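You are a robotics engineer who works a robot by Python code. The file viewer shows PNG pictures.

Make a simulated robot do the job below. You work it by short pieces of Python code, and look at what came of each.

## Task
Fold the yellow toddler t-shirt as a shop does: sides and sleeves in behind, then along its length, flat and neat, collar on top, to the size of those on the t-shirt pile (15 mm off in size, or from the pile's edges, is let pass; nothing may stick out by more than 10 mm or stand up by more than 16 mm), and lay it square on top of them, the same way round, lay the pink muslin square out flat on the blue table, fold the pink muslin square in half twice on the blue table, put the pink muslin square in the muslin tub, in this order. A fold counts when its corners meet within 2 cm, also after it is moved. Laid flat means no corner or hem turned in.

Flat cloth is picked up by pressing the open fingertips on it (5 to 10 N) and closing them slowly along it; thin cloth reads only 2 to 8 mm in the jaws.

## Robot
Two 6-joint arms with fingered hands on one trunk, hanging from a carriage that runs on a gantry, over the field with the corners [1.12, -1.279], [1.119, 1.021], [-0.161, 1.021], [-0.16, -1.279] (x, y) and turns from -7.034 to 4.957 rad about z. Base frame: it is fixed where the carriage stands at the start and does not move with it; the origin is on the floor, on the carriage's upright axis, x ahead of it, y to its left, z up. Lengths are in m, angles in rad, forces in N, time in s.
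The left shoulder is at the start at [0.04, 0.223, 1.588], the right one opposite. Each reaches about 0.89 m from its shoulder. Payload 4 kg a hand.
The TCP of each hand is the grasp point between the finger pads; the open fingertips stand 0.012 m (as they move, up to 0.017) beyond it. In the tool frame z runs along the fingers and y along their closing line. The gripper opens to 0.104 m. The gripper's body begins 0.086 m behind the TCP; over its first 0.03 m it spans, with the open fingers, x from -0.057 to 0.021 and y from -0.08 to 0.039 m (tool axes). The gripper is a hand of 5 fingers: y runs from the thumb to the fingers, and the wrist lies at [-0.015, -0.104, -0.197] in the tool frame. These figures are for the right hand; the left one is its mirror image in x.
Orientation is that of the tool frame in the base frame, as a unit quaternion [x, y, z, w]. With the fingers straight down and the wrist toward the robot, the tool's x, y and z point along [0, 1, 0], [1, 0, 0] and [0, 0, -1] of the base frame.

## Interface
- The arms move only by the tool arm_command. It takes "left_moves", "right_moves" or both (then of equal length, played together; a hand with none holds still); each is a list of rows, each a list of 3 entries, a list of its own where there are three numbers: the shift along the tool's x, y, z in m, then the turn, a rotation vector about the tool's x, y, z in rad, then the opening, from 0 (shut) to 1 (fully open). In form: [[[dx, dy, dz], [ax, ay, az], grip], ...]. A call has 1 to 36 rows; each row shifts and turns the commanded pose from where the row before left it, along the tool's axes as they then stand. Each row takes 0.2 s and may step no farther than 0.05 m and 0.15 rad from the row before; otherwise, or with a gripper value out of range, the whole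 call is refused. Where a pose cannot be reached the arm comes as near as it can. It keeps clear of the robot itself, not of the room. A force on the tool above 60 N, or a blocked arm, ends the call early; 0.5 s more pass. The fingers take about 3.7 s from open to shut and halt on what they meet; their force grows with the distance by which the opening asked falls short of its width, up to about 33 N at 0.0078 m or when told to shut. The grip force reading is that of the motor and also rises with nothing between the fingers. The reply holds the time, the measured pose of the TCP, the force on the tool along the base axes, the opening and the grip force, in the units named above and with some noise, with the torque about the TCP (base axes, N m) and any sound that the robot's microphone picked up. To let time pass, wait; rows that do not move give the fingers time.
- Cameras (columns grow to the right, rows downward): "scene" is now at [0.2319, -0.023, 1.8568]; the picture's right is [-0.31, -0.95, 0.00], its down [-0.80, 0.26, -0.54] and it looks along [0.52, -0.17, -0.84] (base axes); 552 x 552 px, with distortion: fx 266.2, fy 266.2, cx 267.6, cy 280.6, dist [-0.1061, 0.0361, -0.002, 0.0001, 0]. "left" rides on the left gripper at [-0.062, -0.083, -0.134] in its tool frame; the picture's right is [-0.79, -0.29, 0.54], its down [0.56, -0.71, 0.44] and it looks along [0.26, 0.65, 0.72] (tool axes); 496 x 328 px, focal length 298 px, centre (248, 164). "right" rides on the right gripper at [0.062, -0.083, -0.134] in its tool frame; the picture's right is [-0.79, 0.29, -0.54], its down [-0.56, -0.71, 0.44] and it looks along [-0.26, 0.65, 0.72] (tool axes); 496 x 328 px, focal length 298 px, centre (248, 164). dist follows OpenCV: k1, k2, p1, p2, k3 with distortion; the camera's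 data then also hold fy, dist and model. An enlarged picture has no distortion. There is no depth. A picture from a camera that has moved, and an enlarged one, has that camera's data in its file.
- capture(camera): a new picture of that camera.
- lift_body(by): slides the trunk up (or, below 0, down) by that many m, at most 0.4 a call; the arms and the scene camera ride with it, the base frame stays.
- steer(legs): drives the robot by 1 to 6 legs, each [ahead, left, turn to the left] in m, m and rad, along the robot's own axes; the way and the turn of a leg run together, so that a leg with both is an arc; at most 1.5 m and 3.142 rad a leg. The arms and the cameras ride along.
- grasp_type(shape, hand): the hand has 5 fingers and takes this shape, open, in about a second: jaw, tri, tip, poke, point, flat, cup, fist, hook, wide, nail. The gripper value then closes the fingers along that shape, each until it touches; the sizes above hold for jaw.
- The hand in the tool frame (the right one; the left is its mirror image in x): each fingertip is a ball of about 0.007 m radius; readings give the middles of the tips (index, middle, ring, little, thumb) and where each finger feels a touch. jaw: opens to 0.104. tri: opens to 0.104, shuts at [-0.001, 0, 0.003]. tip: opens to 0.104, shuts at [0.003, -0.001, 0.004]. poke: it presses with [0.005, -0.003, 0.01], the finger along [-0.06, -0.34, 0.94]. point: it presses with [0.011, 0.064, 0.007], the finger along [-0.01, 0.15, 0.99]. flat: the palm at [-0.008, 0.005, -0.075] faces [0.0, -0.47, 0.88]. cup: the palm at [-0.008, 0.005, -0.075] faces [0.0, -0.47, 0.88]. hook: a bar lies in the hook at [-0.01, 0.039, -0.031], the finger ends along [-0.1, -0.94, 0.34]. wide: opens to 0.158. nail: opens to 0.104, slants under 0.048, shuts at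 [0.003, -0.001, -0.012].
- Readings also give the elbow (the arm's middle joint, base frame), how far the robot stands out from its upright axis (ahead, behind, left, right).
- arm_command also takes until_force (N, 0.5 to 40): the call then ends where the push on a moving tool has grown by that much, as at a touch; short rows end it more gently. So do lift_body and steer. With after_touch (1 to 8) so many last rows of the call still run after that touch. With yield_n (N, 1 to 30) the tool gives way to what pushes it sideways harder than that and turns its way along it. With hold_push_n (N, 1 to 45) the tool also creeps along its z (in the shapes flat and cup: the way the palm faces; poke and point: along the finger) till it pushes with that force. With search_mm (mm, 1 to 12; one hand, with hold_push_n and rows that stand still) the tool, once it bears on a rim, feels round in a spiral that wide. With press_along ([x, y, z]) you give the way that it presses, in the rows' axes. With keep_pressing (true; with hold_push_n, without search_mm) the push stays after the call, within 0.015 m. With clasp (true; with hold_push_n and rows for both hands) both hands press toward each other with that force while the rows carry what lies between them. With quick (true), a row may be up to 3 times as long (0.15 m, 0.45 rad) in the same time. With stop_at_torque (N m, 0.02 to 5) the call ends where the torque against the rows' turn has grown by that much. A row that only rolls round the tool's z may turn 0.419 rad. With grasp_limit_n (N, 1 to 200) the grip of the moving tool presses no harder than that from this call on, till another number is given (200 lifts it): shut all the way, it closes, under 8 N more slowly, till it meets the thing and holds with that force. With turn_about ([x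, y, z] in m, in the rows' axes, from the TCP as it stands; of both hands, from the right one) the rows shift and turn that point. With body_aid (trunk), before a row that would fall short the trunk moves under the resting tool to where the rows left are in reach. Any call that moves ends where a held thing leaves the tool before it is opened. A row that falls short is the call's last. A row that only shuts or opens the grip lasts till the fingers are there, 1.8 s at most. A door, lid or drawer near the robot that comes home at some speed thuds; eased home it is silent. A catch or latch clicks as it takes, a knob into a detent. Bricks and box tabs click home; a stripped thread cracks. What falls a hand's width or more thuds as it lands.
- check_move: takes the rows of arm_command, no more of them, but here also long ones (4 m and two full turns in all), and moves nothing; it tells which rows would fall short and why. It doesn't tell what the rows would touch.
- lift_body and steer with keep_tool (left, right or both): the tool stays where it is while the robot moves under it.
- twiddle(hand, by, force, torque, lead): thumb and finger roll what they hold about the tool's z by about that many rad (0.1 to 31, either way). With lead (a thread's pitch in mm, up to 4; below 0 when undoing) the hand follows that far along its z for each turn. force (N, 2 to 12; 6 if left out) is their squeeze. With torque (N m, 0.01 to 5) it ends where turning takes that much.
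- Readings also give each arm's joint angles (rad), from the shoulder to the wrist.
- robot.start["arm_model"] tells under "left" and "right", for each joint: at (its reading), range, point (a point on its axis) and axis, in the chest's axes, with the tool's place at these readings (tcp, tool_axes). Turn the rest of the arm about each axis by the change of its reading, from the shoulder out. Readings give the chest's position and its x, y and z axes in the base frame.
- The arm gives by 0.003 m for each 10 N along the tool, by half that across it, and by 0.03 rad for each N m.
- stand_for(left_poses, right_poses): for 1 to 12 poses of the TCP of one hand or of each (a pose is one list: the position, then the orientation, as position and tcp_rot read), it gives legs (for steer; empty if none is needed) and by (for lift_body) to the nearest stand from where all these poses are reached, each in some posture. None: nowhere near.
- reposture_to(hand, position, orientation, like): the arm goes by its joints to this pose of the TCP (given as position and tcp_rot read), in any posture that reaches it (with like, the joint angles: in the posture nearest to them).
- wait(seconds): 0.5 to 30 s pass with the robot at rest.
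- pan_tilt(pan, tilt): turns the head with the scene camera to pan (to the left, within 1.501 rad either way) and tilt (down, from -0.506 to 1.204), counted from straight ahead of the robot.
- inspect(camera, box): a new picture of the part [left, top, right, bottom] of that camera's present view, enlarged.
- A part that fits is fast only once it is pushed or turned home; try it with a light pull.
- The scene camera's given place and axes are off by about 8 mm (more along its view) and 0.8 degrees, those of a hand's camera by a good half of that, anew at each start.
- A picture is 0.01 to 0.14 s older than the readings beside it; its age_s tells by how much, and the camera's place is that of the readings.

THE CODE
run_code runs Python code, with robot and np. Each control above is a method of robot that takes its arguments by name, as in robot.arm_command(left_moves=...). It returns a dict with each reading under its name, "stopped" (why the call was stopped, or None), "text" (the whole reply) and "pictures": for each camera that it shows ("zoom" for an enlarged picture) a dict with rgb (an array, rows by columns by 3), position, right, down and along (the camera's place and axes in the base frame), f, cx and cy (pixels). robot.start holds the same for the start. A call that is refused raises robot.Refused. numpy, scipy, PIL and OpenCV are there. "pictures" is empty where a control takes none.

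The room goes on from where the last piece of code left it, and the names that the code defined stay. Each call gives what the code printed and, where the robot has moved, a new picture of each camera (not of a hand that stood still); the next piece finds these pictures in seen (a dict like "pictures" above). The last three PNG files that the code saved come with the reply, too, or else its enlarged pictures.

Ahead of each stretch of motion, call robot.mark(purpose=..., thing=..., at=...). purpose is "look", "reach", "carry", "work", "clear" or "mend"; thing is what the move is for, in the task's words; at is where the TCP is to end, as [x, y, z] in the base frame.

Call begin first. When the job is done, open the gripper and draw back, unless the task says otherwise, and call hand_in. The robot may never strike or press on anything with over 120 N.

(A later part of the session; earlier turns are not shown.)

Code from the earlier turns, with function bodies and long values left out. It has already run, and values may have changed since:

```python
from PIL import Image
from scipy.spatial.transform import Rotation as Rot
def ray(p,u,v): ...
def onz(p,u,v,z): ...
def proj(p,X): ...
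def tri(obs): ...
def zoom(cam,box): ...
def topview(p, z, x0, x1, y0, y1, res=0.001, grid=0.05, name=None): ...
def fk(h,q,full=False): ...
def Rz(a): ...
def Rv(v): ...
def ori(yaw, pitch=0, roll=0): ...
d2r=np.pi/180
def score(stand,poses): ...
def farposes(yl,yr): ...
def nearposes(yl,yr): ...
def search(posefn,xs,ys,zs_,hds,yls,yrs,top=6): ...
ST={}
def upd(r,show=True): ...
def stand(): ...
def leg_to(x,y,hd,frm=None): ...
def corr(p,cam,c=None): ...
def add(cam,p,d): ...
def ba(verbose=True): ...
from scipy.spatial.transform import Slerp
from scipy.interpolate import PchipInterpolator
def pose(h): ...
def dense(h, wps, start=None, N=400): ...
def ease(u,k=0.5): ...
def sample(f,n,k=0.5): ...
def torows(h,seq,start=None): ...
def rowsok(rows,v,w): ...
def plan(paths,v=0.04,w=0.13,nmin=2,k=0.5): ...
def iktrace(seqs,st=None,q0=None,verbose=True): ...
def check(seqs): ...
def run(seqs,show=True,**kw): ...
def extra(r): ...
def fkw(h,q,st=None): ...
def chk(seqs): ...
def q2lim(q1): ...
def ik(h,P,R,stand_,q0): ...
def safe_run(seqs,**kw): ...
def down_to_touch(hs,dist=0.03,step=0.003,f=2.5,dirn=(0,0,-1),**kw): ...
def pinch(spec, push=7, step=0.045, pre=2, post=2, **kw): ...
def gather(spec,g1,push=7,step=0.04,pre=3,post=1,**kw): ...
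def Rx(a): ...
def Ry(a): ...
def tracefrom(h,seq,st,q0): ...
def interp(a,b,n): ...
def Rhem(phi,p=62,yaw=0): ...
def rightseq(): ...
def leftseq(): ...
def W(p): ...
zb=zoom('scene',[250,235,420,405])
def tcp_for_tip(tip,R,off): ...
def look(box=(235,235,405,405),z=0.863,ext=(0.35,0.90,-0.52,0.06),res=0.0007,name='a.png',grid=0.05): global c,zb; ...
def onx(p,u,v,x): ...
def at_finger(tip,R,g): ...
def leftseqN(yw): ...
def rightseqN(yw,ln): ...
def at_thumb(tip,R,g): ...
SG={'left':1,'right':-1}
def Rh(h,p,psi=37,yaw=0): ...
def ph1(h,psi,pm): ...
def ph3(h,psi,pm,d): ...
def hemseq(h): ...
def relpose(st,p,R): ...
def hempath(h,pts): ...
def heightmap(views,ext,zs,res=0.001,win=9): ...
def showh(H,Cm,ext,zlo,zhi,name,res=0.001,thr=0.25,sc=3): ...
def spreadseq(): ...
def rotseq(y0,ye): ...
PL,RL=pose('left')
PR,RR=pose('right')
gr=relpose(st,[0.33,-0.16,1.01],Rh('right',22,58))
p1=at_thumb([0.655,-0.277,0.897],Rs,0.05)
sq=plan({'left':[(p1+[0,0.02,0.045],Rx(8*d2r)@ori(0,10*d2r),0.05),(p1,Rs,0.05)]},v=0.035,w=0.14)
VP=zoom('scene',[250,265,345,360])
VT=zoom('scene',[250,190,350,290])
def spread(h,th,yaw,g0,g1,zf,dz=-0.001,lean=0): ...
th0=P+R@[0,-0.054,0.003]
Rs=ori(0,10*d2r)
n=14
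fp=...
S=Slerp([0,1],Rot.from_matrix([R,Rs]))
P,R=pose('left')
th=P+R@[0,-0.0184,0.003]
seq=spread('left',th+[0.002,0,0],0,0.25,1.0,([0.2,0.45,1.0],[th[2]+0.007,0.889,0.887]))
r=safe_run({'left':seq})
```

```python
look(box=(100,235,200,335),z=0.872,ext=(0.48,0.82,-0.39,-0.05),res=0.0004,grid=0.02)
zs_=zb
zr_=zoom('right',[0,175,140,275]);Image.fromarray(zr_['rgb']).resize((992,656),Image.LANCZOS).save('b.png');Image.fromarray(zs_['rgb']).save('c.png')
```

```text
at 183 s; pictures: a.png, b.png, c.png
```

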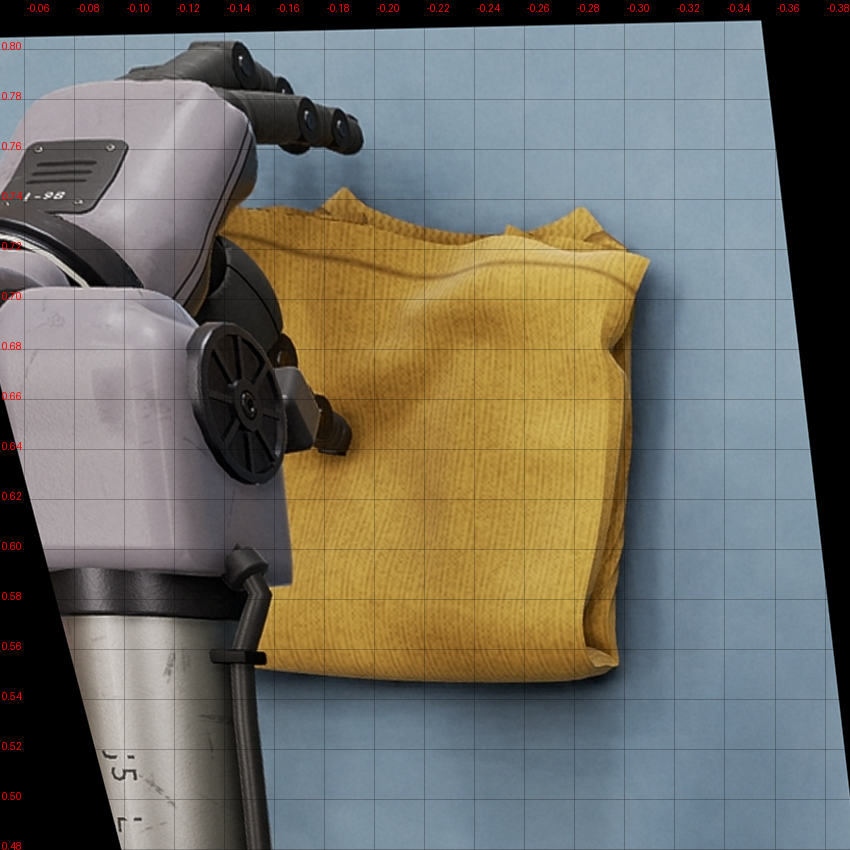

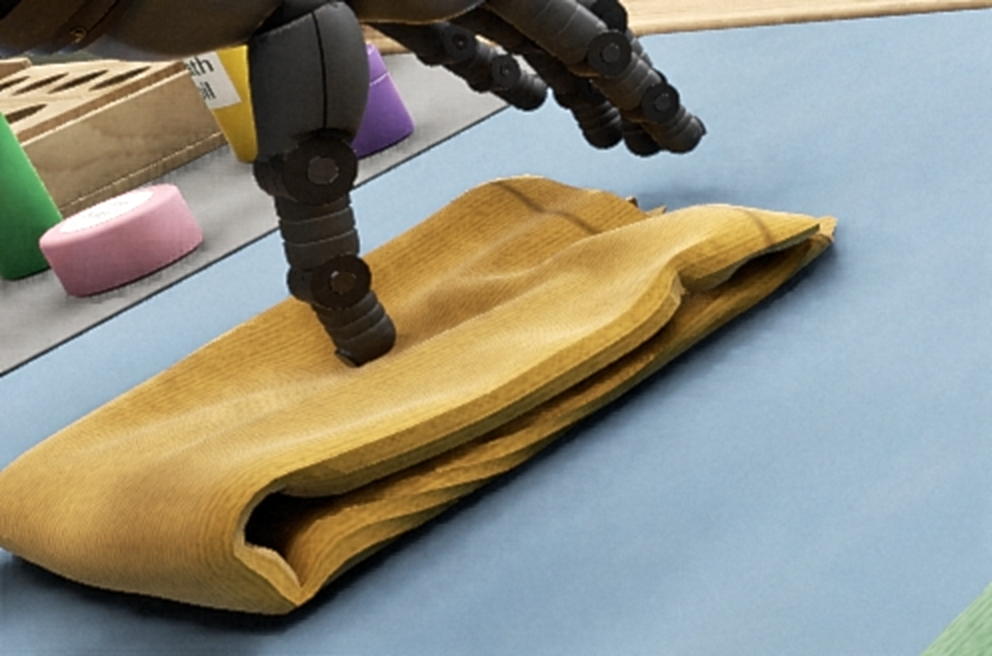

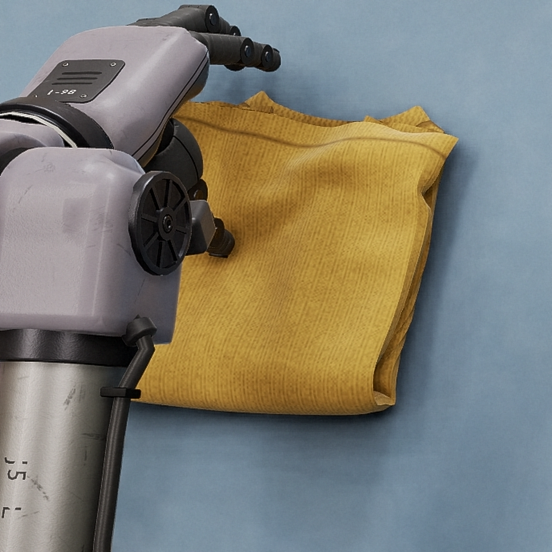

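```python
cr=corr(zr_,'right');cs=corr(zs_,'scene')
print(tri([(cr,272/2,492/2),(cs,376,372)]),tri([(cr,298/2,610/2),(cs,394,404)]),tri([(cr,820/2,222/2),(cs,458,137)]),tri([(cr,680/2,280/2),(cs,424,193)]))
P,R=pose('left')
C0=np.array([0.648,-0.224,0]);Y0=96
Rt=ori(Y0*d2r)
robot.mark(purpose='reach',thing='folded yellow t-shirt',at=[0.648,-0.224,0.885])
# centre of the touching tips lies a little to the ring-finger side
pc=C0-Rt@[0.005,0,0]
sq=plan({'left':[(P+[0,0,0.03],R,1.0),(np.array([0.675,-0.20,0.935]),ori(45*d2r),1.0),(pc+[0,0,0.925],ori(90*d2r),1.0),(pc+[0,0,0.903],Rt,1.0)]},v=0.03,w=0.145,k=0.3)
iktrace(sq);safe_run(sq)
r=down_to_touch(['left'],0.027,f=4);extra(r)
z1=zoom('right',[0,165,150,275]);look(box=(100,235,200,335),z=0.872,ext=(0.48,0.82,-0.39,-0.05),res=0.0004,grid=0.02);Image.fromarray(z1['rgb']).save('b.png')
```

```text
(array([ 0.5667, -0.2918,  0.8908]), [np.float64(8.977977401512667e-05), np.float64(8.977977401513039e-05)]) (array([ 0.5575, -0.2935,  0.8622]), [np.float64(0.0009701432634714274), np.float64(0.0009701432634715654)]) (array([ 0.7165, -0.3117,  0.8759]), [np.float64(0.0014707389841163928), np.float64(0.00147073898411642)]) (array([ 0.6777, -0.2983,  0.8802]), [np.float64(0.0007348414115559176), np.float64(0.000734841411556182)])
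left n 15 maxerr 0.0000 at 13 margin 0.18 at 13 maxdq 0.12 min|q6| 1.04 min elbow 1.37 end [ 0.37 -0.04  0.    1.37 -0.7  -1.77  1.56]
t 186.6 stop None robot [0.1525, -0.5834, 0.001] chest z 1.3506
  left [0.6534, -0.2239, 0.9025] F [-0.4, 0.1, 0.7] w 0.0968 gf 0.0 q [0.379, -0.042, 0.0, 1.351, -0.7, -1.766, 1.566]
  right [0.4799, -0.7426, 1.0092] F [0.3, 0.0, 0.0] w 0.0612 gf 0.0 q [-0.656, 0.613, 0.0, 2.409, 1.389, -0.396, -0.01]
t 189.2 stop stopped in row 9 (left hand): the force on the tool changed by as much as was asked; the commanded pose now lies on the row's line, as far along as the tool got robot [0.1525, -0.5834, 0.001] chest z 1.3506
  left [0.6538, -0.2228, 0.8807] F [-1.0, -0.7, 3.2] w 0.0966 gf 0.1 q [0.37, -0.04, 0.0, 1.292, -0.696, -1.714, 1.606]
  right [0.48, -0.7424, 1.0091] F [0.2, -0.1, -0.1] w 0.0612 gf 0.0 q [-0.656, 0.613, 0.0, 2.409, 1.391, -0.396, -0.01]
   | left_fingertips: [[-0.0106, 0.058, 0.0029], [0.0101, 0.0589, 0.0047], [0.0308, 0.0597, 0.0009], [0.0555, 0.0555, -0.0177], [-0.0004, -0.0598, 0.0019]]
   | right_fingertips: [[0.009, 0.038, 0.0038], [-0.0095, 0.0379, 0.0045], [-0.0287, 0.0385, 0.0007], [-0.0511, 0.038, -0.0121], [0.0002, -0.0395, 0.0033]]
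   | left joints allow a turn about the tool's z of: [3.665, -0.698]
   | stopped in row 9 (left hand): the force on the tool changed by as much as was asked; the commanded pose now lies on the row's line, as far along as the tool got
at 190 s; pictures: scene, left, a.png, b.png
```

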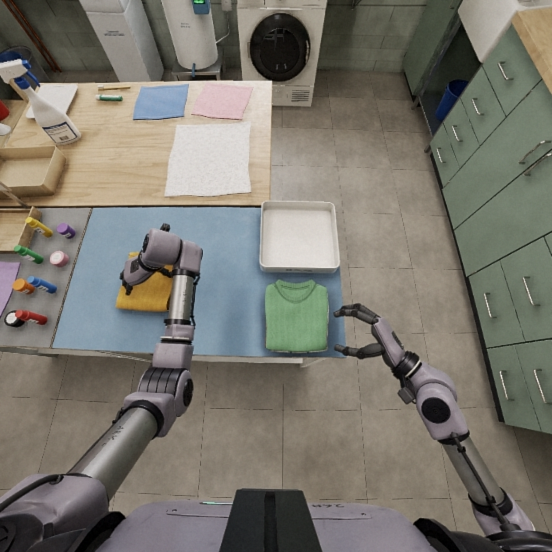

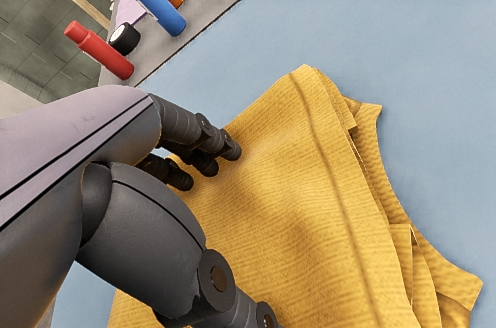

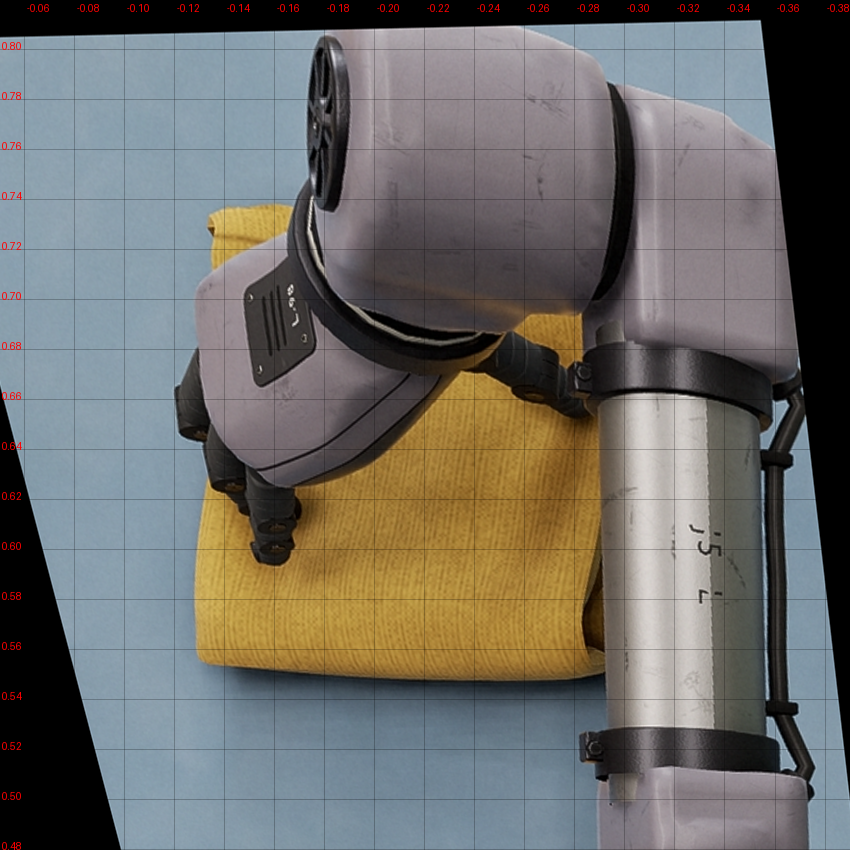

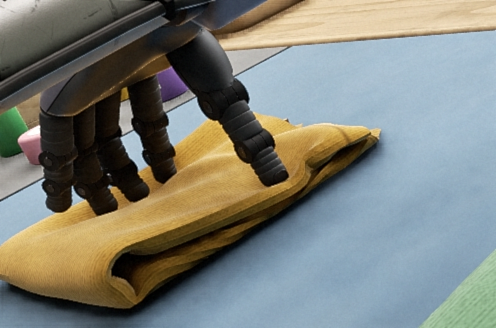

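```python
P0,R_=pose('left');ZR=P0[2]-0.0008
robot.mark(purpose='work',thing='folded yellow t-shirt, turned half round',at=[0.474,-0.385,float(ZR)])
fx=PchipInterpolator([0,0.35,0.7,0.9,1],[P0[0],0.62,0.578,0.545,0.53]);fy=PchipInterpolator([0,1],[P0[1],-0.385])
def rotpose(u): return (np.array([float(fx(u)),float(fy(u)),ZR]),ori((96-176.5*u)*d2r),1.0)
sq={'left':[rotpose(0.34*ease(i/12,0.4)) for i in range(1,13)]}
iktrace({'left':[rotpose(u) for u in np.linspace(0,1,12)]+[(np.array([0.474,-0.385,ZR]),rotpose(1)[1],1)]})
r=safe_run(sq)
z1=zoom('right',[0,165,190,310]);look(box=(110,235,230,355),z=0.872,ext=(0.46,0.80,-0.45,-0.11),res=0.0004,grid=0.02);Image.fromarray(z1['rgb']).save('b.png')
```

```text
left n 13 maxerr 0.0000 at 10 margin 0.10 at 3 maxdq 0.28 min|q6| 1.24 min elbow 1.29 end [-0.19  0.17  0.    2.19  0.81 -1.75 -1.11]
t 192.4 stop None robot [0.1526, -0.5834, 0.001] chest z 1.3506
  left [0.6215, -0.2775, 0.8808] F [-0.5, 0.3, 3.6] w 0.0989 gf 0.0 q [0.016, -0.082, 0.0, 1.803, -0.456, -1.276, 0.618]
  right [0.4801, -0.7423, 1.0092] F [0.3, 0.2, 0.0] w 0.0612 gf 0.0 q [-0.656, 0.614, 0.0, 2.409, 1.391, -0.396, -0.01]
at 193 s; pictures: scene, left, a.png, b.png
```

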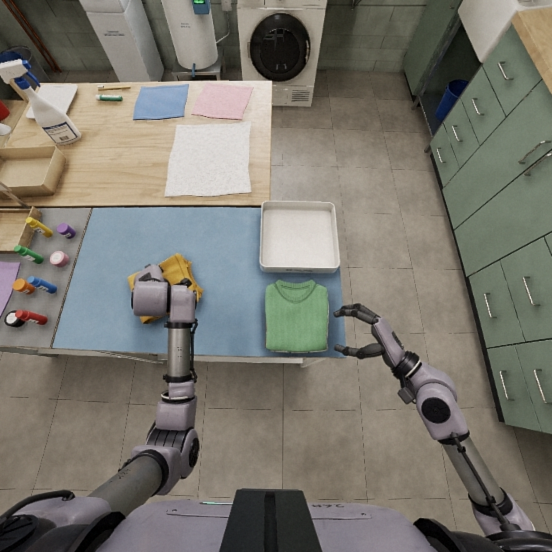

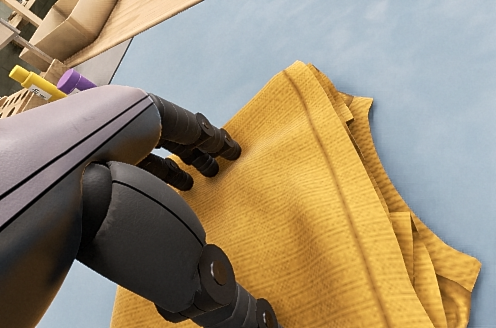

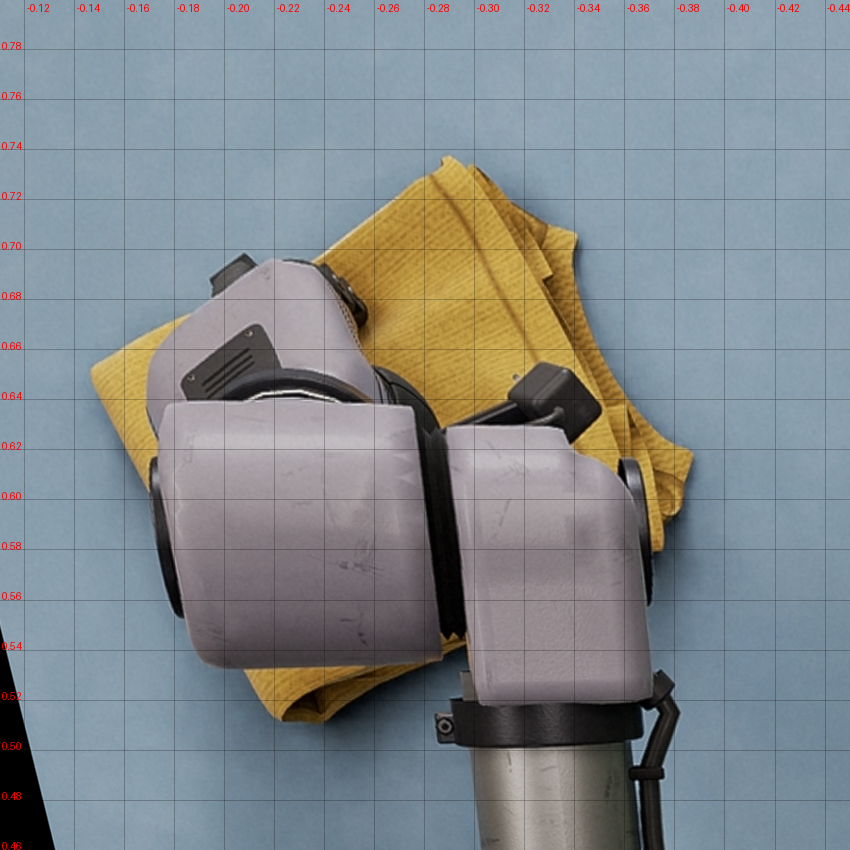

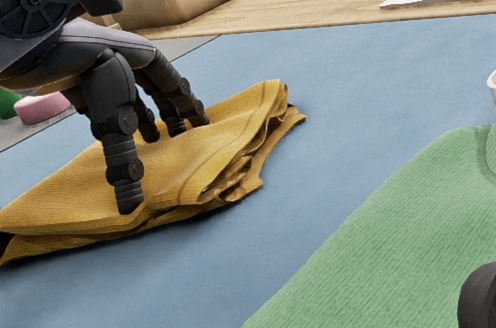

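```python
sq={'left':[rotpose(0.34+0.66*ease(i/20,0.4)) for i in range(1,21)]}
r=safe_run(sq)
z1=zoom('right',[0,165,220,328]);look(box=(140,265,260,385),z=0.868,ext=(0.36,0.70,-0.56,-0.22),res=0.0004,grid=0.02);Image.fromarray(z1['rgb']).save('b.png')
```

```text
t 198.3 stop None robot [0.1526, -0.5834, 0.001] chest z 1.3506
  left [0.5295, -0.3864, 0.8806] F [0.2, -0.2, 2.6] w 0.1026 gf 0.0 q [-0.016, 0.145, 0.0, 2.021, 0.812, -1.775, -1.122]
  right [0.4801, -0.7423, 1.0092] F [0.5, 0.1, -0.1] w 0.0612 gf 0.1 q [-0.656, 0.614, 0.0, 2.409, 1.389, -0.396, -0.01]
at 199 s; pictures: scene, left, a.png, b.png
```

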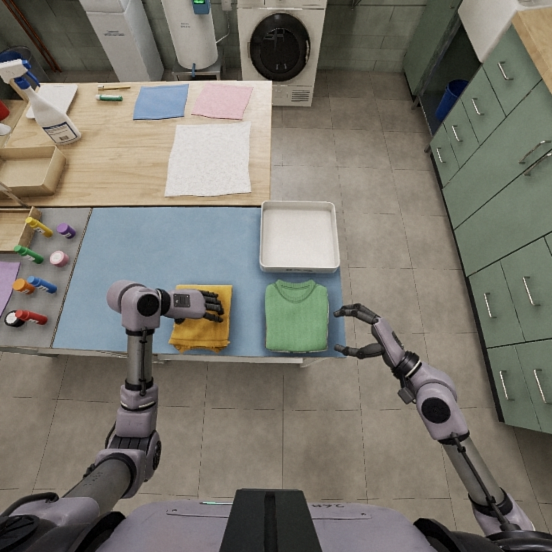

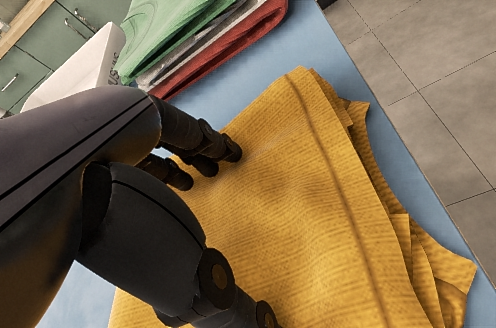

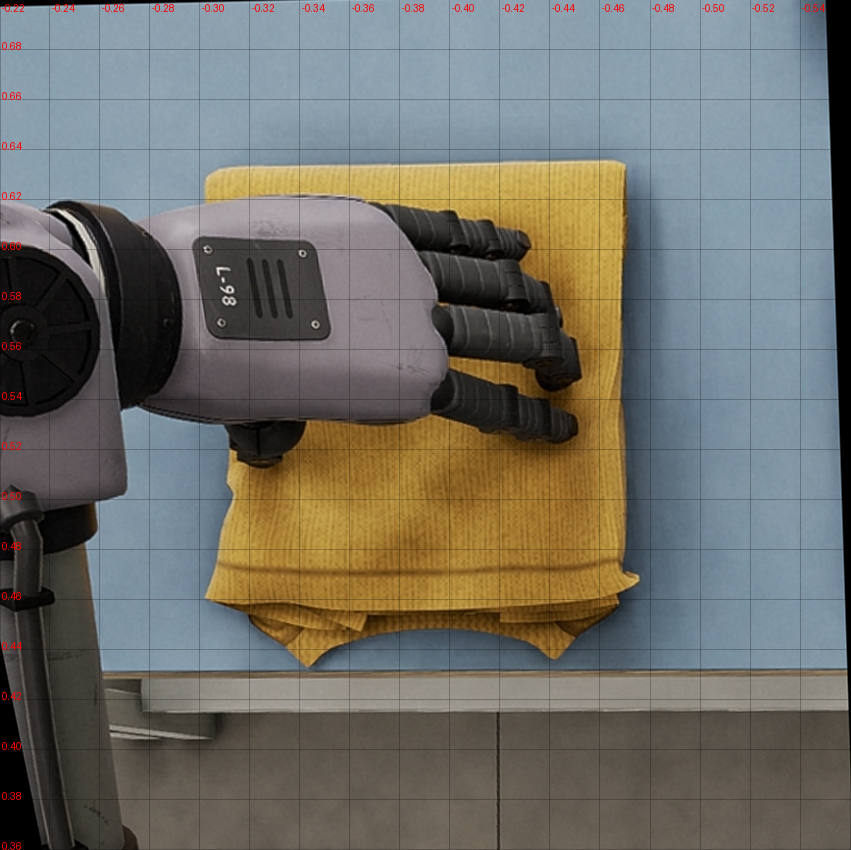

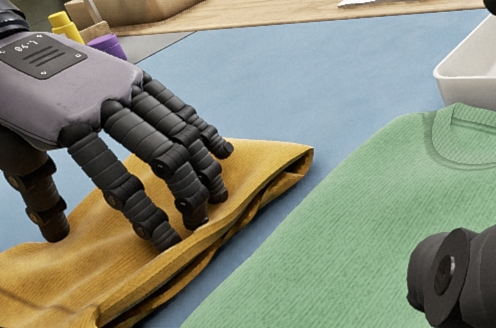

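```python
P,R=pose('left')
sq=plan({'left':[(np.array([P[0]-0.055,P[1],ZR-0.0003]),ori(-81.7*d2r),1.0)]},v=0.010)
r=safe_run(sq)
look(box=(140,275,260,395),z=0.868,ext=(0.33,0.63,-0.56,-0.22),res=0.0004,grid=0.02);zs_=zb
zl=zoom('left',[260,40,496,328]);Image.fromarray(zl['rgb']).resize((992,656),Image.LANCZOS).save('b.png');Image.fromarray(zs_['rgb']).save('c.png')
```

```text
t 200.4 stop None robot [0.1526, -0.5834, 0.001] chest z 1.3506
  left [0.4745, -0.3866, 0.8804] F [0.6, -0.4, 3.7] w 0.0952 gf 0.1 q [-0.178, 0.168, 0.0, 2.182, 0.817, -1.763, -1.121]
  right [0.4802, -0.7425, 1.0092] F [0.4, 0.0, -0.1] w 0.0612 gf 0.0 q [-0.656, 0.614, 0.0, 2.409, 1.391, -0.396, -0.01]
at 202 s; pictures: scene, left, a.png, b.png, c.png
```

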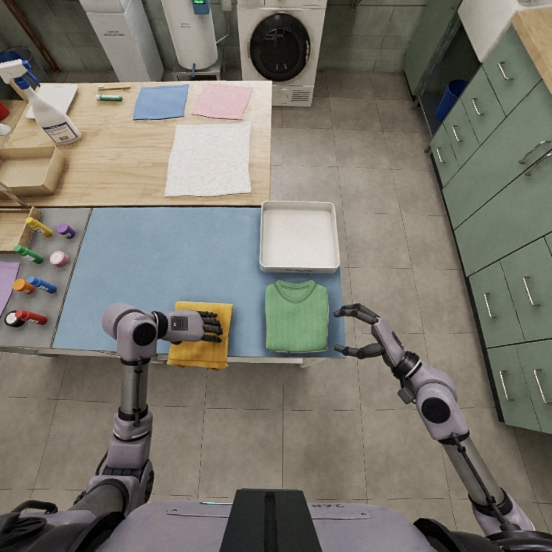

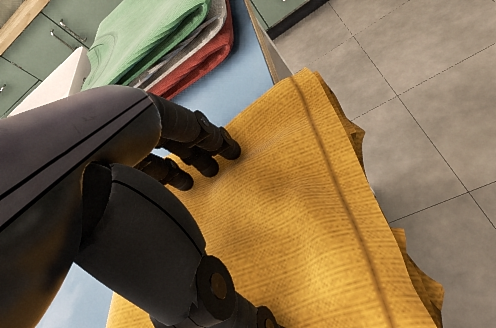

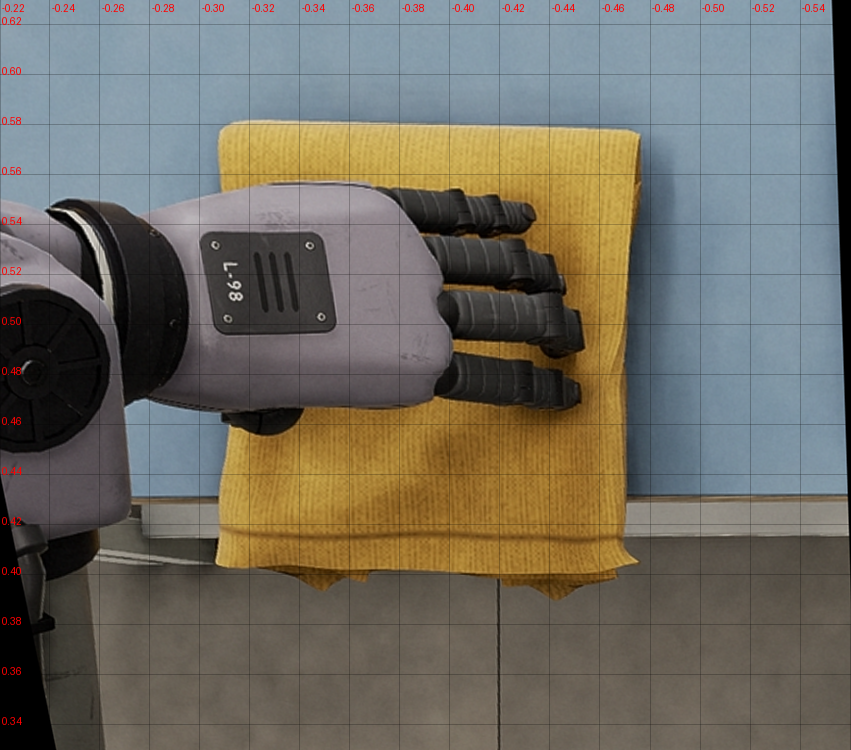

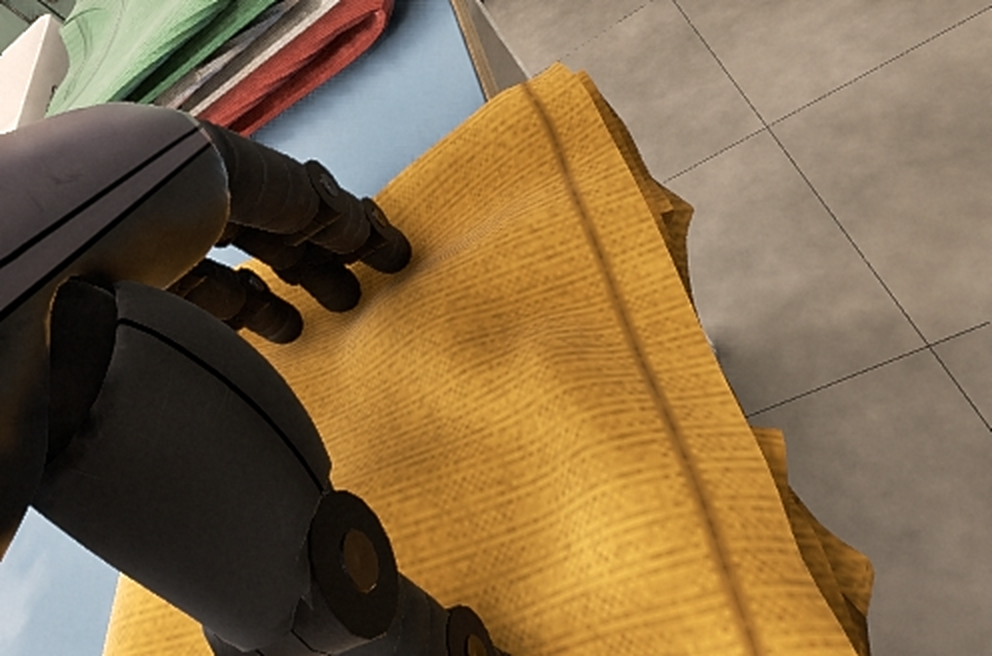

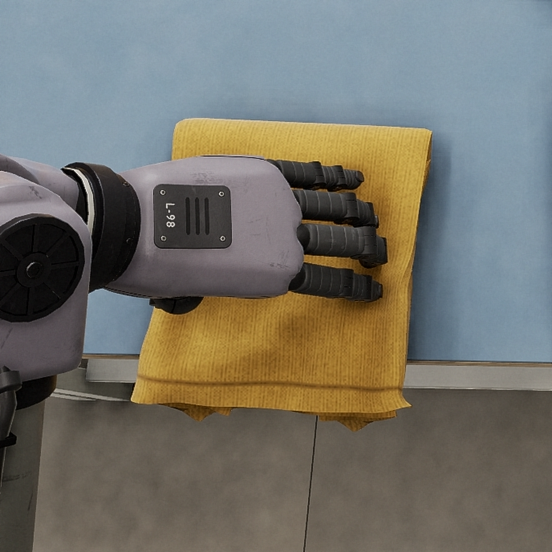

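```python
print(tri([(corr(zl,'left'),692/2,208/2),(corr(zs_,'scene'),353,432)]),tri([(corr(zl,'left'),873/2,565/2),(corr(zs_,'scene'),199,421)]))
st=stand();PL,RL=pose('left');PR,RR=pose('right')
robot.mark(purpose='reach',thing='shoulders of the folded yellow t-shirt',at=[0.415,-0.447,0.865])
gl=relpose(st,[0.215,0.115,0.945],Rh('left',50,56));gr=relpose(st,[0.215,-0.115,0.945],Rh('right',50,56))
sq=plan({'left':[(PL+[0,0,0.03],RL,1.0),(PL+[-0.03,-0.02,0.07],Rh('left',25,55),0.9),(*gl,0.8)],'right':[(*gr,0.8)]},v=0.035,w=0.14,k=0.3)
iktrace(sq);safe_run(sq)
yc=-0.394
r=upd(robot.steer(legs=[leg_to(0.15,yc,0)]))
paths={h:[(np.array([0.335,yc+SG[h]*0.09,0.88]),Rh(h,66,53),0.8),(np.array([0.335,yc+SG[h]*0.075,0.845]),Rh(h,75,50),0.8)] for h in SG}
sq=plan(paths,v=0.03);iktrace(sq)
r=safe_run(sq)
zl=zoom('left',[150,100,430,328]);zr_=zoom('right',[66,100,346,328]);zs_=zoom('scene',[225,295,315,385])
```

```text
(array([ 0.3927, -0.4368,  0.8402]), [np.float64(0.002336007527907381), np.float64(0.0023360075279073)]) (array([ 0.3969, -0.3383,  0.8326]), [np.float64(0.0019447366897355934), np.float64(0.0019447366897356062)])
left n 18 maxerr 0.0000 at 13 margin 0.13 at 15 maxdq 0.39 min|q6| 0.30 min elbow 2.02 end [-0.83  0.45  0.    2.02  2.69 -0.79 -1.86]
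right n 18 maxerr 0.0000 at 3 margin 0.11 at 0 maxdq 0.27 min|q6| 0.27 min elbow 2.02 end [-0.83  0.45  0.    2.02  2.69 -0.79 -1.85]
t 206.6 stop None robot [0.1526, -0.5834, 0.001] chest z 1.3506
  left [0.367, -0.4681, 0.944] F [-0.6, -0.3, 0.2] w 0.0819 gf 0.1 q [-0.826, 0.456, 0.0, 2.016, 2.684, -0.778, -1.85]
  right [0.3676, -0.6982, 0.9452] F [0.4, 0.3, -0.3] w 0.0835 gf 0.0 q [-0.826, 0.443, 0.0, 2.016, 2.683, -0.785, -1.852]
t 208.5 stop None robot [0.1484, -0.3962, -0.0] chest z 1.3506
  left [0.3648, -0.2799, 0.9444] F [-0.3, -0.6, 0.2] w 0.0819 gf 0.0 q [-0.826, 0.457, 0.0, 2.018, 2.686, -0.777, -1.847]
  right [0.3647, -0.5103, 0.9454] F [0.5, 0.4, 0.0] w 0.0835 gf 0.0 q [-0.827, 0.445, 0.0, 2.019, 2.681, -0.782, -1.852]
left n 5 maxerr 0.0000 at 3 margin 0.19 at 0 maxdq 0.17 min|q6| 0.78 min elbow 1.32 end [-0.56  0.14  0.    1.32  2.61 -1.47 -2.39]
right n 5 maxerr 0.0000 at 3 margin 0.20 at 0 maxdq 0.17 min|q6| 0.78 min elbow 1.32 end [-0.56  0.13  0.    1.32  2.6  -1.47 -2.4 ]
t 209.9 stop None robot [0.1495, -0.3936, -0.003] chest z 1.3506
  left [0.3356, -0.3195, 0.8448] F [-0.3, -0.6, 0.8] w 0.0819 gf 0.0 q [-0.555, 0.14, 0.0, 1.309, 2.615, -1.477, -2.4]
  right [0.3354, -0.469, 0.8453] F [0.6, 0.0, -0.1] w 0.0835 gf 0.1 q [-0.559, 0.133, 0.0, 1.319, 2.604, -1.47, -2.396]
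at 210 s; pictures: scene, right, left, 287_zoom.png, 288_zoom.png, 289_zoom.png
```

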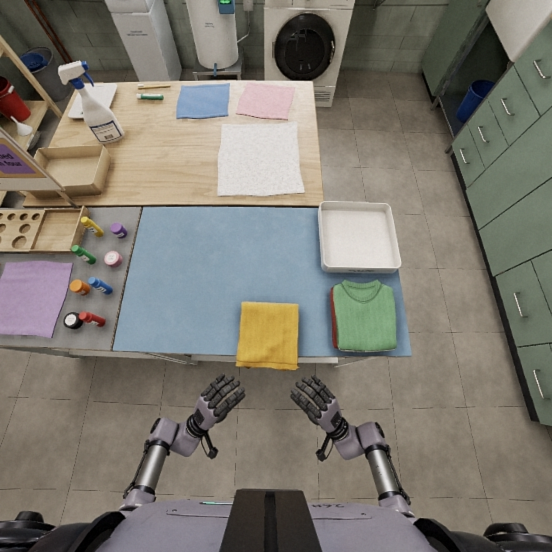

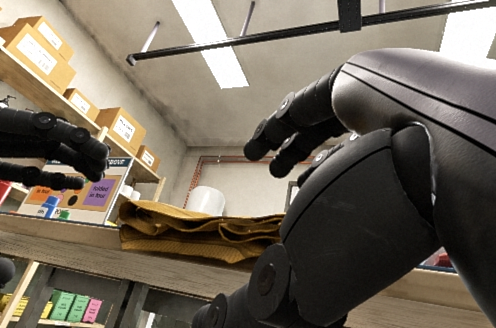

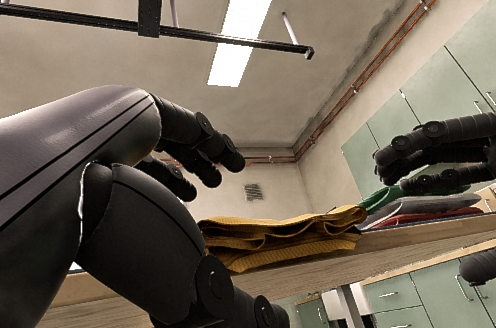

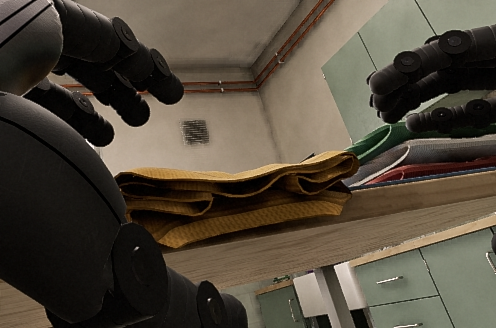

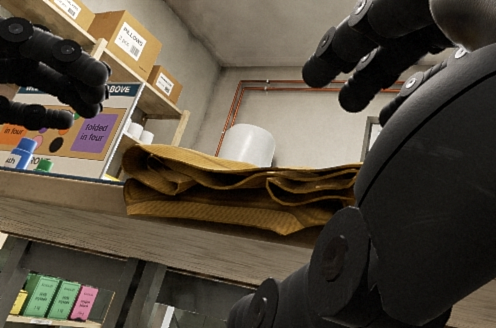

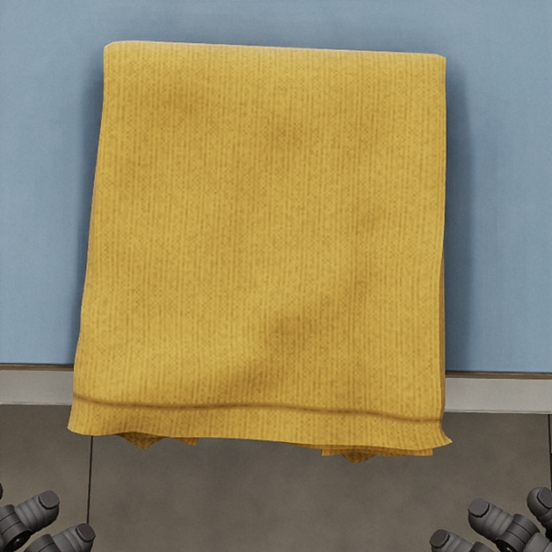

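```python
topview(corr(zs_,'scene'),0.876,0.36,0.62,-0.52,-0.28,res=0.0004,grid=0.02,name='a.png')
VP2=zoom('scene',[310,190,420,365]);Image.fromarray(np.hstack([VP2['rgb'],VT['rgb']])).save('b.png')
topview(corr(VP,'scene'),0.913,0.41,0.70,-0.78,-0.52,res=0.0004,grid=0.02,name='c.png')
def flip1(h,y): return [(np.array([x,y+SG[h]*0.055,z]),Rh(h,p,psi),0) for x,z,p,psi in [(0.418,0.862,75,50),(0.425,0.91,62,53),(0.45,0.965,42,58),(0.49,1.0,22,63)]]
def flip2(h,y): return [(np.array([x,y+SG[h]*0.055,z]),Rh(h,p,psi),0) for x,z,p,psi in [(0.49,1.11,22,63),(0.47,1.085,5,66),(0.52,1.06,-22,66),(0.575,1.0,-52,60),(0.60,0.95,-75,52)]]
print(np.c_[tracefrom('left',flip1('left',yc),stand(),ST['left_joint angles'])])
for xr in (0.15,0.19):
  for zz in (1.46,1.5):
    print(xr,zz);print(np.c_[tracefrom('left',flip2('left',-0.646),(xr,-0.646,0,zz),[-0.5,0,0,2.2,1.2,-0.8,0])])
```

```text
[[-0.4471  0.0957  0.      1.3927  2.5469 -1.3101 -2.2923  0.2783]
 [-0.5977  0.131   0.      1.7982  2.418  -0.9671 -1.9207  0.3061]
 [-0.6578  0.0936  0.      2.2122  1.8051 -0.6961 -1.021   0.2662]
 [-0.5247 -0.0541  0.      2.3559  1.1611 -0.9063 -0.1613  0.1246]]
0.15 1.46
[[-0.524  -0.0558  0.      2.3574  1.1602 -0.911  -0.1606  0.123 ]
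 [-0.533  -0.0805  0.      2.3538  1.0112 -1.0475  0.1428  0.0979]
 [-0.2481 -0.1219  0.      2.1954  0.7535 -1.408   0.6495  0.0707]
 [ 0.1212 -0.1058  0.      1.7201  0.6669 -1.7202  0.9286  0.0908]
 [ 0.4724 -0.0955  0.      1.0385  0.6419 -1.8201  0.9302  0.1548]]
0.15 1.5
[[-0.5178 -0.0174  0.      2.2343  1.2725 -0.8462 -0.2913  0.1618]
 [-0.527  -0.0472  0.      2.2305  1.0932 -0.9699  0.0355  0.1314]
 [-0.2593 -0.0991  0.      2.0807  0.7906 -1.3099  0.5679  0.0929]
 [ 0.1228 -0.095   0.      1.5911  0.6698 -1.6194  0.8501  0.1016]
 [ 0.5464 -0.088   0.      0.7776  0.6326 -1.6691  0.8178  0.1883]]
0.19 1.46
[[-0.6542 -0.0409  0.      2.4234  1.2206 -0.8811 -0.2337  0.0899]
 [-0.6632 -0.0739  0.      2.4188  1.057  -1.0161  0.0765  0.0945]
 [-0.3685 -0.1374  0.      2.2884  0.7567 -1.4037  0.615   0.0492]
 [ 0.0066 -0.121   0.      1.8534  0.6547 -1.7453  0.9279  0.075 ]
 [ 0.323  -0.1069  0.      1.2667  0.6371 -1.8895  0.972   0.1073]]
0.19 1.5
[[-0.6393 -0.0002  0.      2.2961  1.3363 -0.8207 -0.3657  0.1731]
 [-0.6487 -0.038   0.      2.2917  1.1414 -0.9418 -0.03    0.135 ]
 [-0.3771 -0.1093  0.      2.1706  0.7966 -1.3021  0.5364  0.0768]
 [ 0.0056 -0.1074  0.      1.7273  0.6587 -1.6428  0.852   0.0886]
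 [ 0.3645 -0.0982  0.      1.071   0.623  -1.7643  0.8784  0.1218]]
at 210 s; pictures: a.png, b.png, c.png
```

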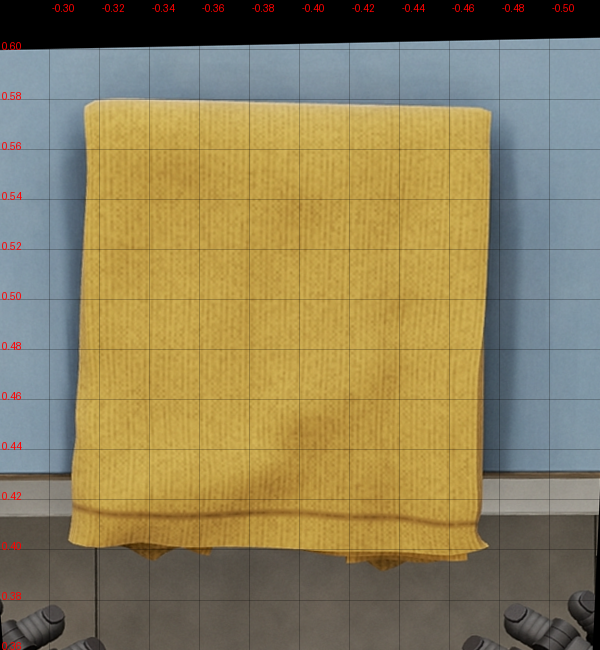

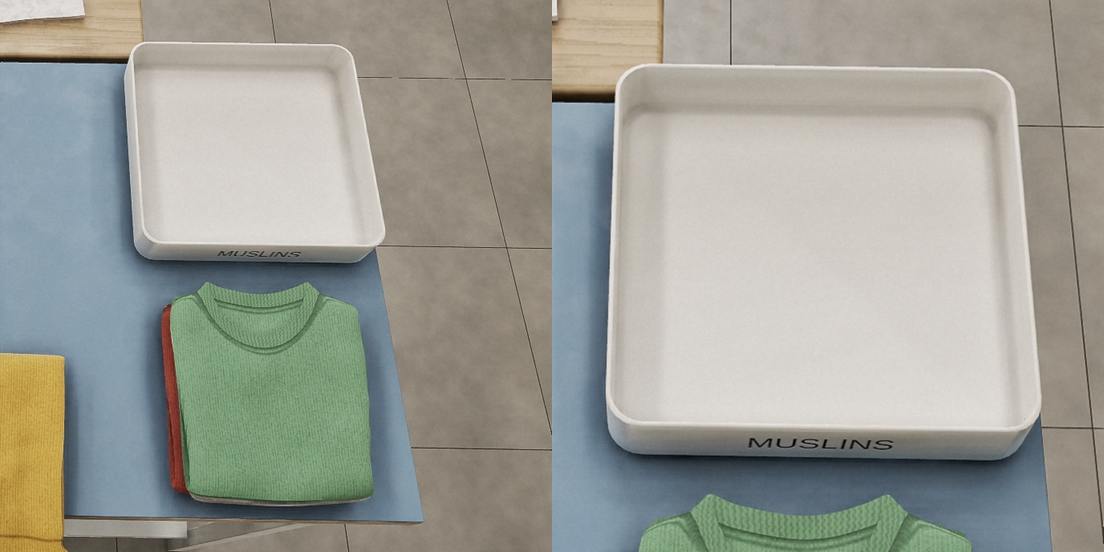

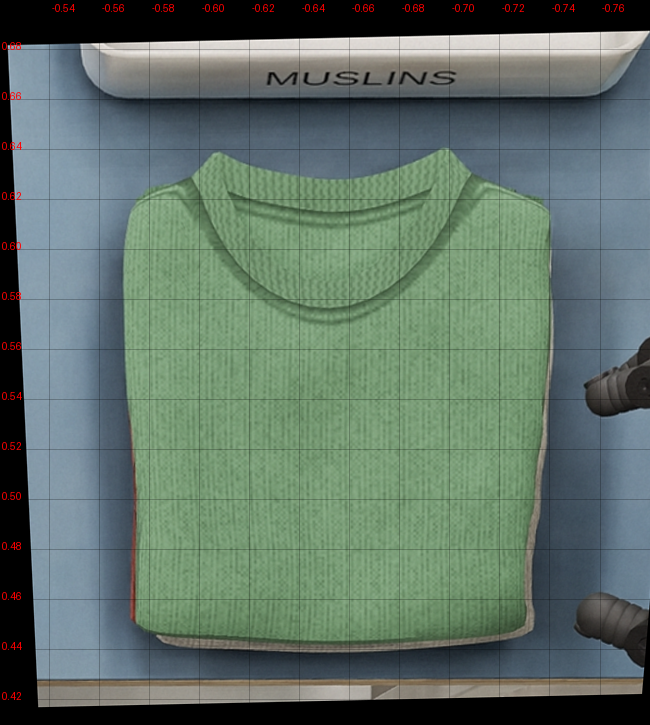

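```python
YG={'left':-0.336,'right':-0.445}
T=[(0.340,0.800,.8),(0.362,0.805,.82),(0.385,0.809,.82),(0.404,0.812,.8),(0.416,0.819,.76),(0.420,0.828,.71),(0.4205,0.837,.66),(0.420,0.844,.61),(0.420,0.849,.56),(0.420,0.851,.51),(0.420,0.852,.46),(0.420,0.852,.41),(0.420,0.852,.36),(0.420,0.852,.31),(0.420,0.852,.26),(0.420,0.852,.21),(0.420,0.852,.16),(0.420,0.852,.11)]
sq={}
for h in SG:
    R=Rh(h,77,50);y0=pose(h)[0][1]
    s=[(at_thumb([x,np.interp(i,[-1,3],[y0,YG[h]]),z],R,g),R,g) for i,(x,z,g) in enumerate(T)]
    pe=at_thumb([0.420,YG[h],0.852],R,0.08);s+=[(pe,R,0.06),(pe,R,0.0),(pe,R,0.0),(pe,R,0.0)];sq[h]=s
iktrace(sq)
r=safe_run(sq,grasp_limit_n=18);extra(r)
look(box=(215,285,325,395),z=0.872,ext=(0.34,0.62,-0.54,-0.26),res=0.0004,grid=0.02)
Image.fromarray(np.hstack([zoom('left',[180,140,430,328])['rgb'],zoom('right',[66,140,316,328])['rgb']])).save('b.png')
```

```text
left n 22 maxerr 0.0000 at 1 margin 0.26 at 0 maxdq 0.05 min|q6| 1.28 min elbow 1.31 end [-0.43  0.11  0.    1.36  2.56 -1.35 -2.32]
right n 22 maxerr 0.0000 at 0 margin 0.26 at 0 maxdq 0.05 min|q6| 1.28 min elbow 1.31 end [-0.42  0.09  0.    1.37  2.54 -1.34 -2.31]
t 215.5 stop None robot [0.1495, -0.3936, -0.003] chest z 1.3506
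  left [0.422, -0.3336, 0.8658] F [0.6, -0.3, 8.8] w 0.0048 gf 18.4 q [-0.428, 0.113, 0.0, 1.377, 2.566, -1.339, -2.313]
  right [0.4216, -0.4469, 0.8652] F [0.6, 0.0, 7.0] w 0.0071 gf 17.9 q [-0.422, 0.084, 0.0, 1.367, 2.541, -1.347, -2.318]
   | left_mean force: [0.39, -0.31, 8.17]
   | left_fingertips: [[-0.0061, 0.0085, 0.0041], [0.0094, 0.0114, 0.0053], [0.0267, 0.009, 0.0013], [0.0451, 0.004, -0.0119], [-0.0017, -0.0089, 0.0019]]
   | left_touch: [-, -, -, [0.0452, -0.0005, -0.0115], -]
   | right_mean force: [0.54, -0.13, 6.85]
   | right_fingertips: [[0.0058, 0.0099, 0.0042], [-0.0105, 0.0107, 0.0035], [-0.0277, 0.0116, 0.0008], [-0.0441, 0.0055, -0.012], [0.0011, -0.0086, 0.0027]]
   | right_touch: [-, -, -, [-0.0444, 0.001, -0.0115], -]
   | left joints allow a turn about the tool's z of: [1.396, -1.396]
   | right joints allow a turn about the tool's z of: [1.396, -1.396]
at 217 s; pictures: scene, right, left, a.png, b.png
```

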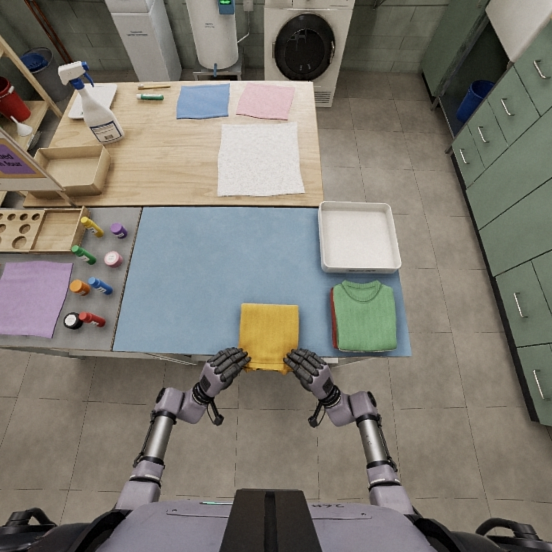

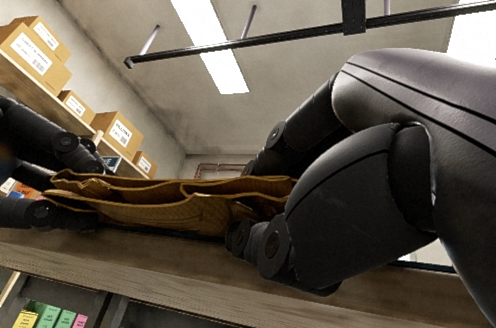

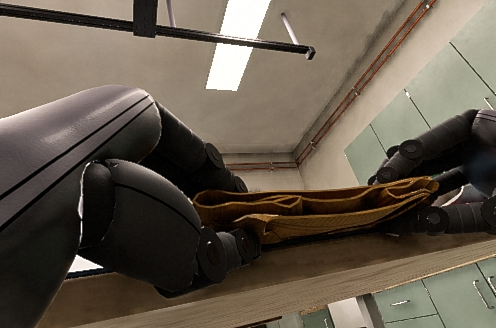

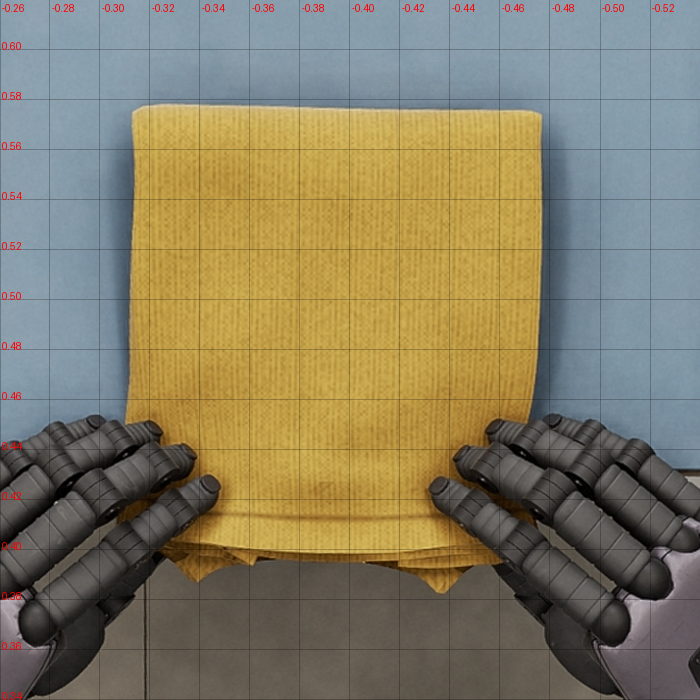

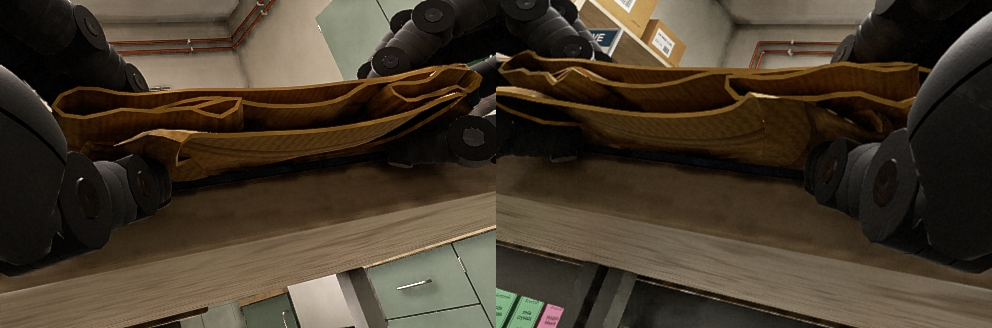

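```python
robot.mark(purpose='carry',thing='folded yellow t-shirt, onto the t-shirt pile',at=[0.599,-0.708,0.95])
HW=0.0565
def fpath(h,y,pts): return [(np.array([x,y+SG[h]*HW,z]),Rh(h,p,psi),0) for x,z,p,psi in pts]
pts=[(0.421,0.882,73,51),(0.428,0.915,62,53),(0.452,0.965,42,58),(0.492,1.0,22,62)]
sq=plan({h:fpath(h,-0.3903,pts) for h in SG},v=0.02,w=0.11);iktrace(sq)
r=safe_run(sq)
assert min(r['left_gripper_width'],r['right_gripper_width'])>0.002
r=upd(robot.lift_body(by=0.125))
zs_=zoom('scene',[205,260,335,390])
```

```text
left n 12 maxerr 0.0000 at 1 margin 0.14 at 11 maxdq 0.30 min|q6| 0.68 min elbow 1.38 end [-0.52 -0.04  0.    2.36  1.14 -0.9  -0.15]
right n 12 maxerr 0.0000 at 11 margin 0.09 at 11 maxdq 0.29 min|q6| 0.71 min elbow 1.37 end [-0.52 -0.09  0.    2.36  1.12 -0.94 -0.16]
t 219.4 stop None robot [0.1494, -0.3936, -0.003] chest z 1.3506
  left [0.4913, -0.3335, 0.9968] F [-0.1, -0.7, 0.1] w 0.0 gf 18.0 q [-0.517, -0.026, 0.0, 2.353, 1.148, -0.892, -0.136]
  right [0.492, -0.4467, 0.9971] F [0.4, 0.2, -0.5] w 0.003 gf 18.1 q [-0.513, -0.11, 0.0, 2.354, 1.096, -0.948, -0.159]
Traceback (most recent call last):
  File "code88", line 7, in <module>
    assert min(r['left_gripper_width'],r['right_gripper_width'])>0.002
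           ^^^^^^^^^^^^^^^^^^^^^^^^^^^^^^^^^^^^^^^^^^^^^^^^^^^^^^^^^^^
AssertionError
at 220 s; pictures: scene, right, left
```

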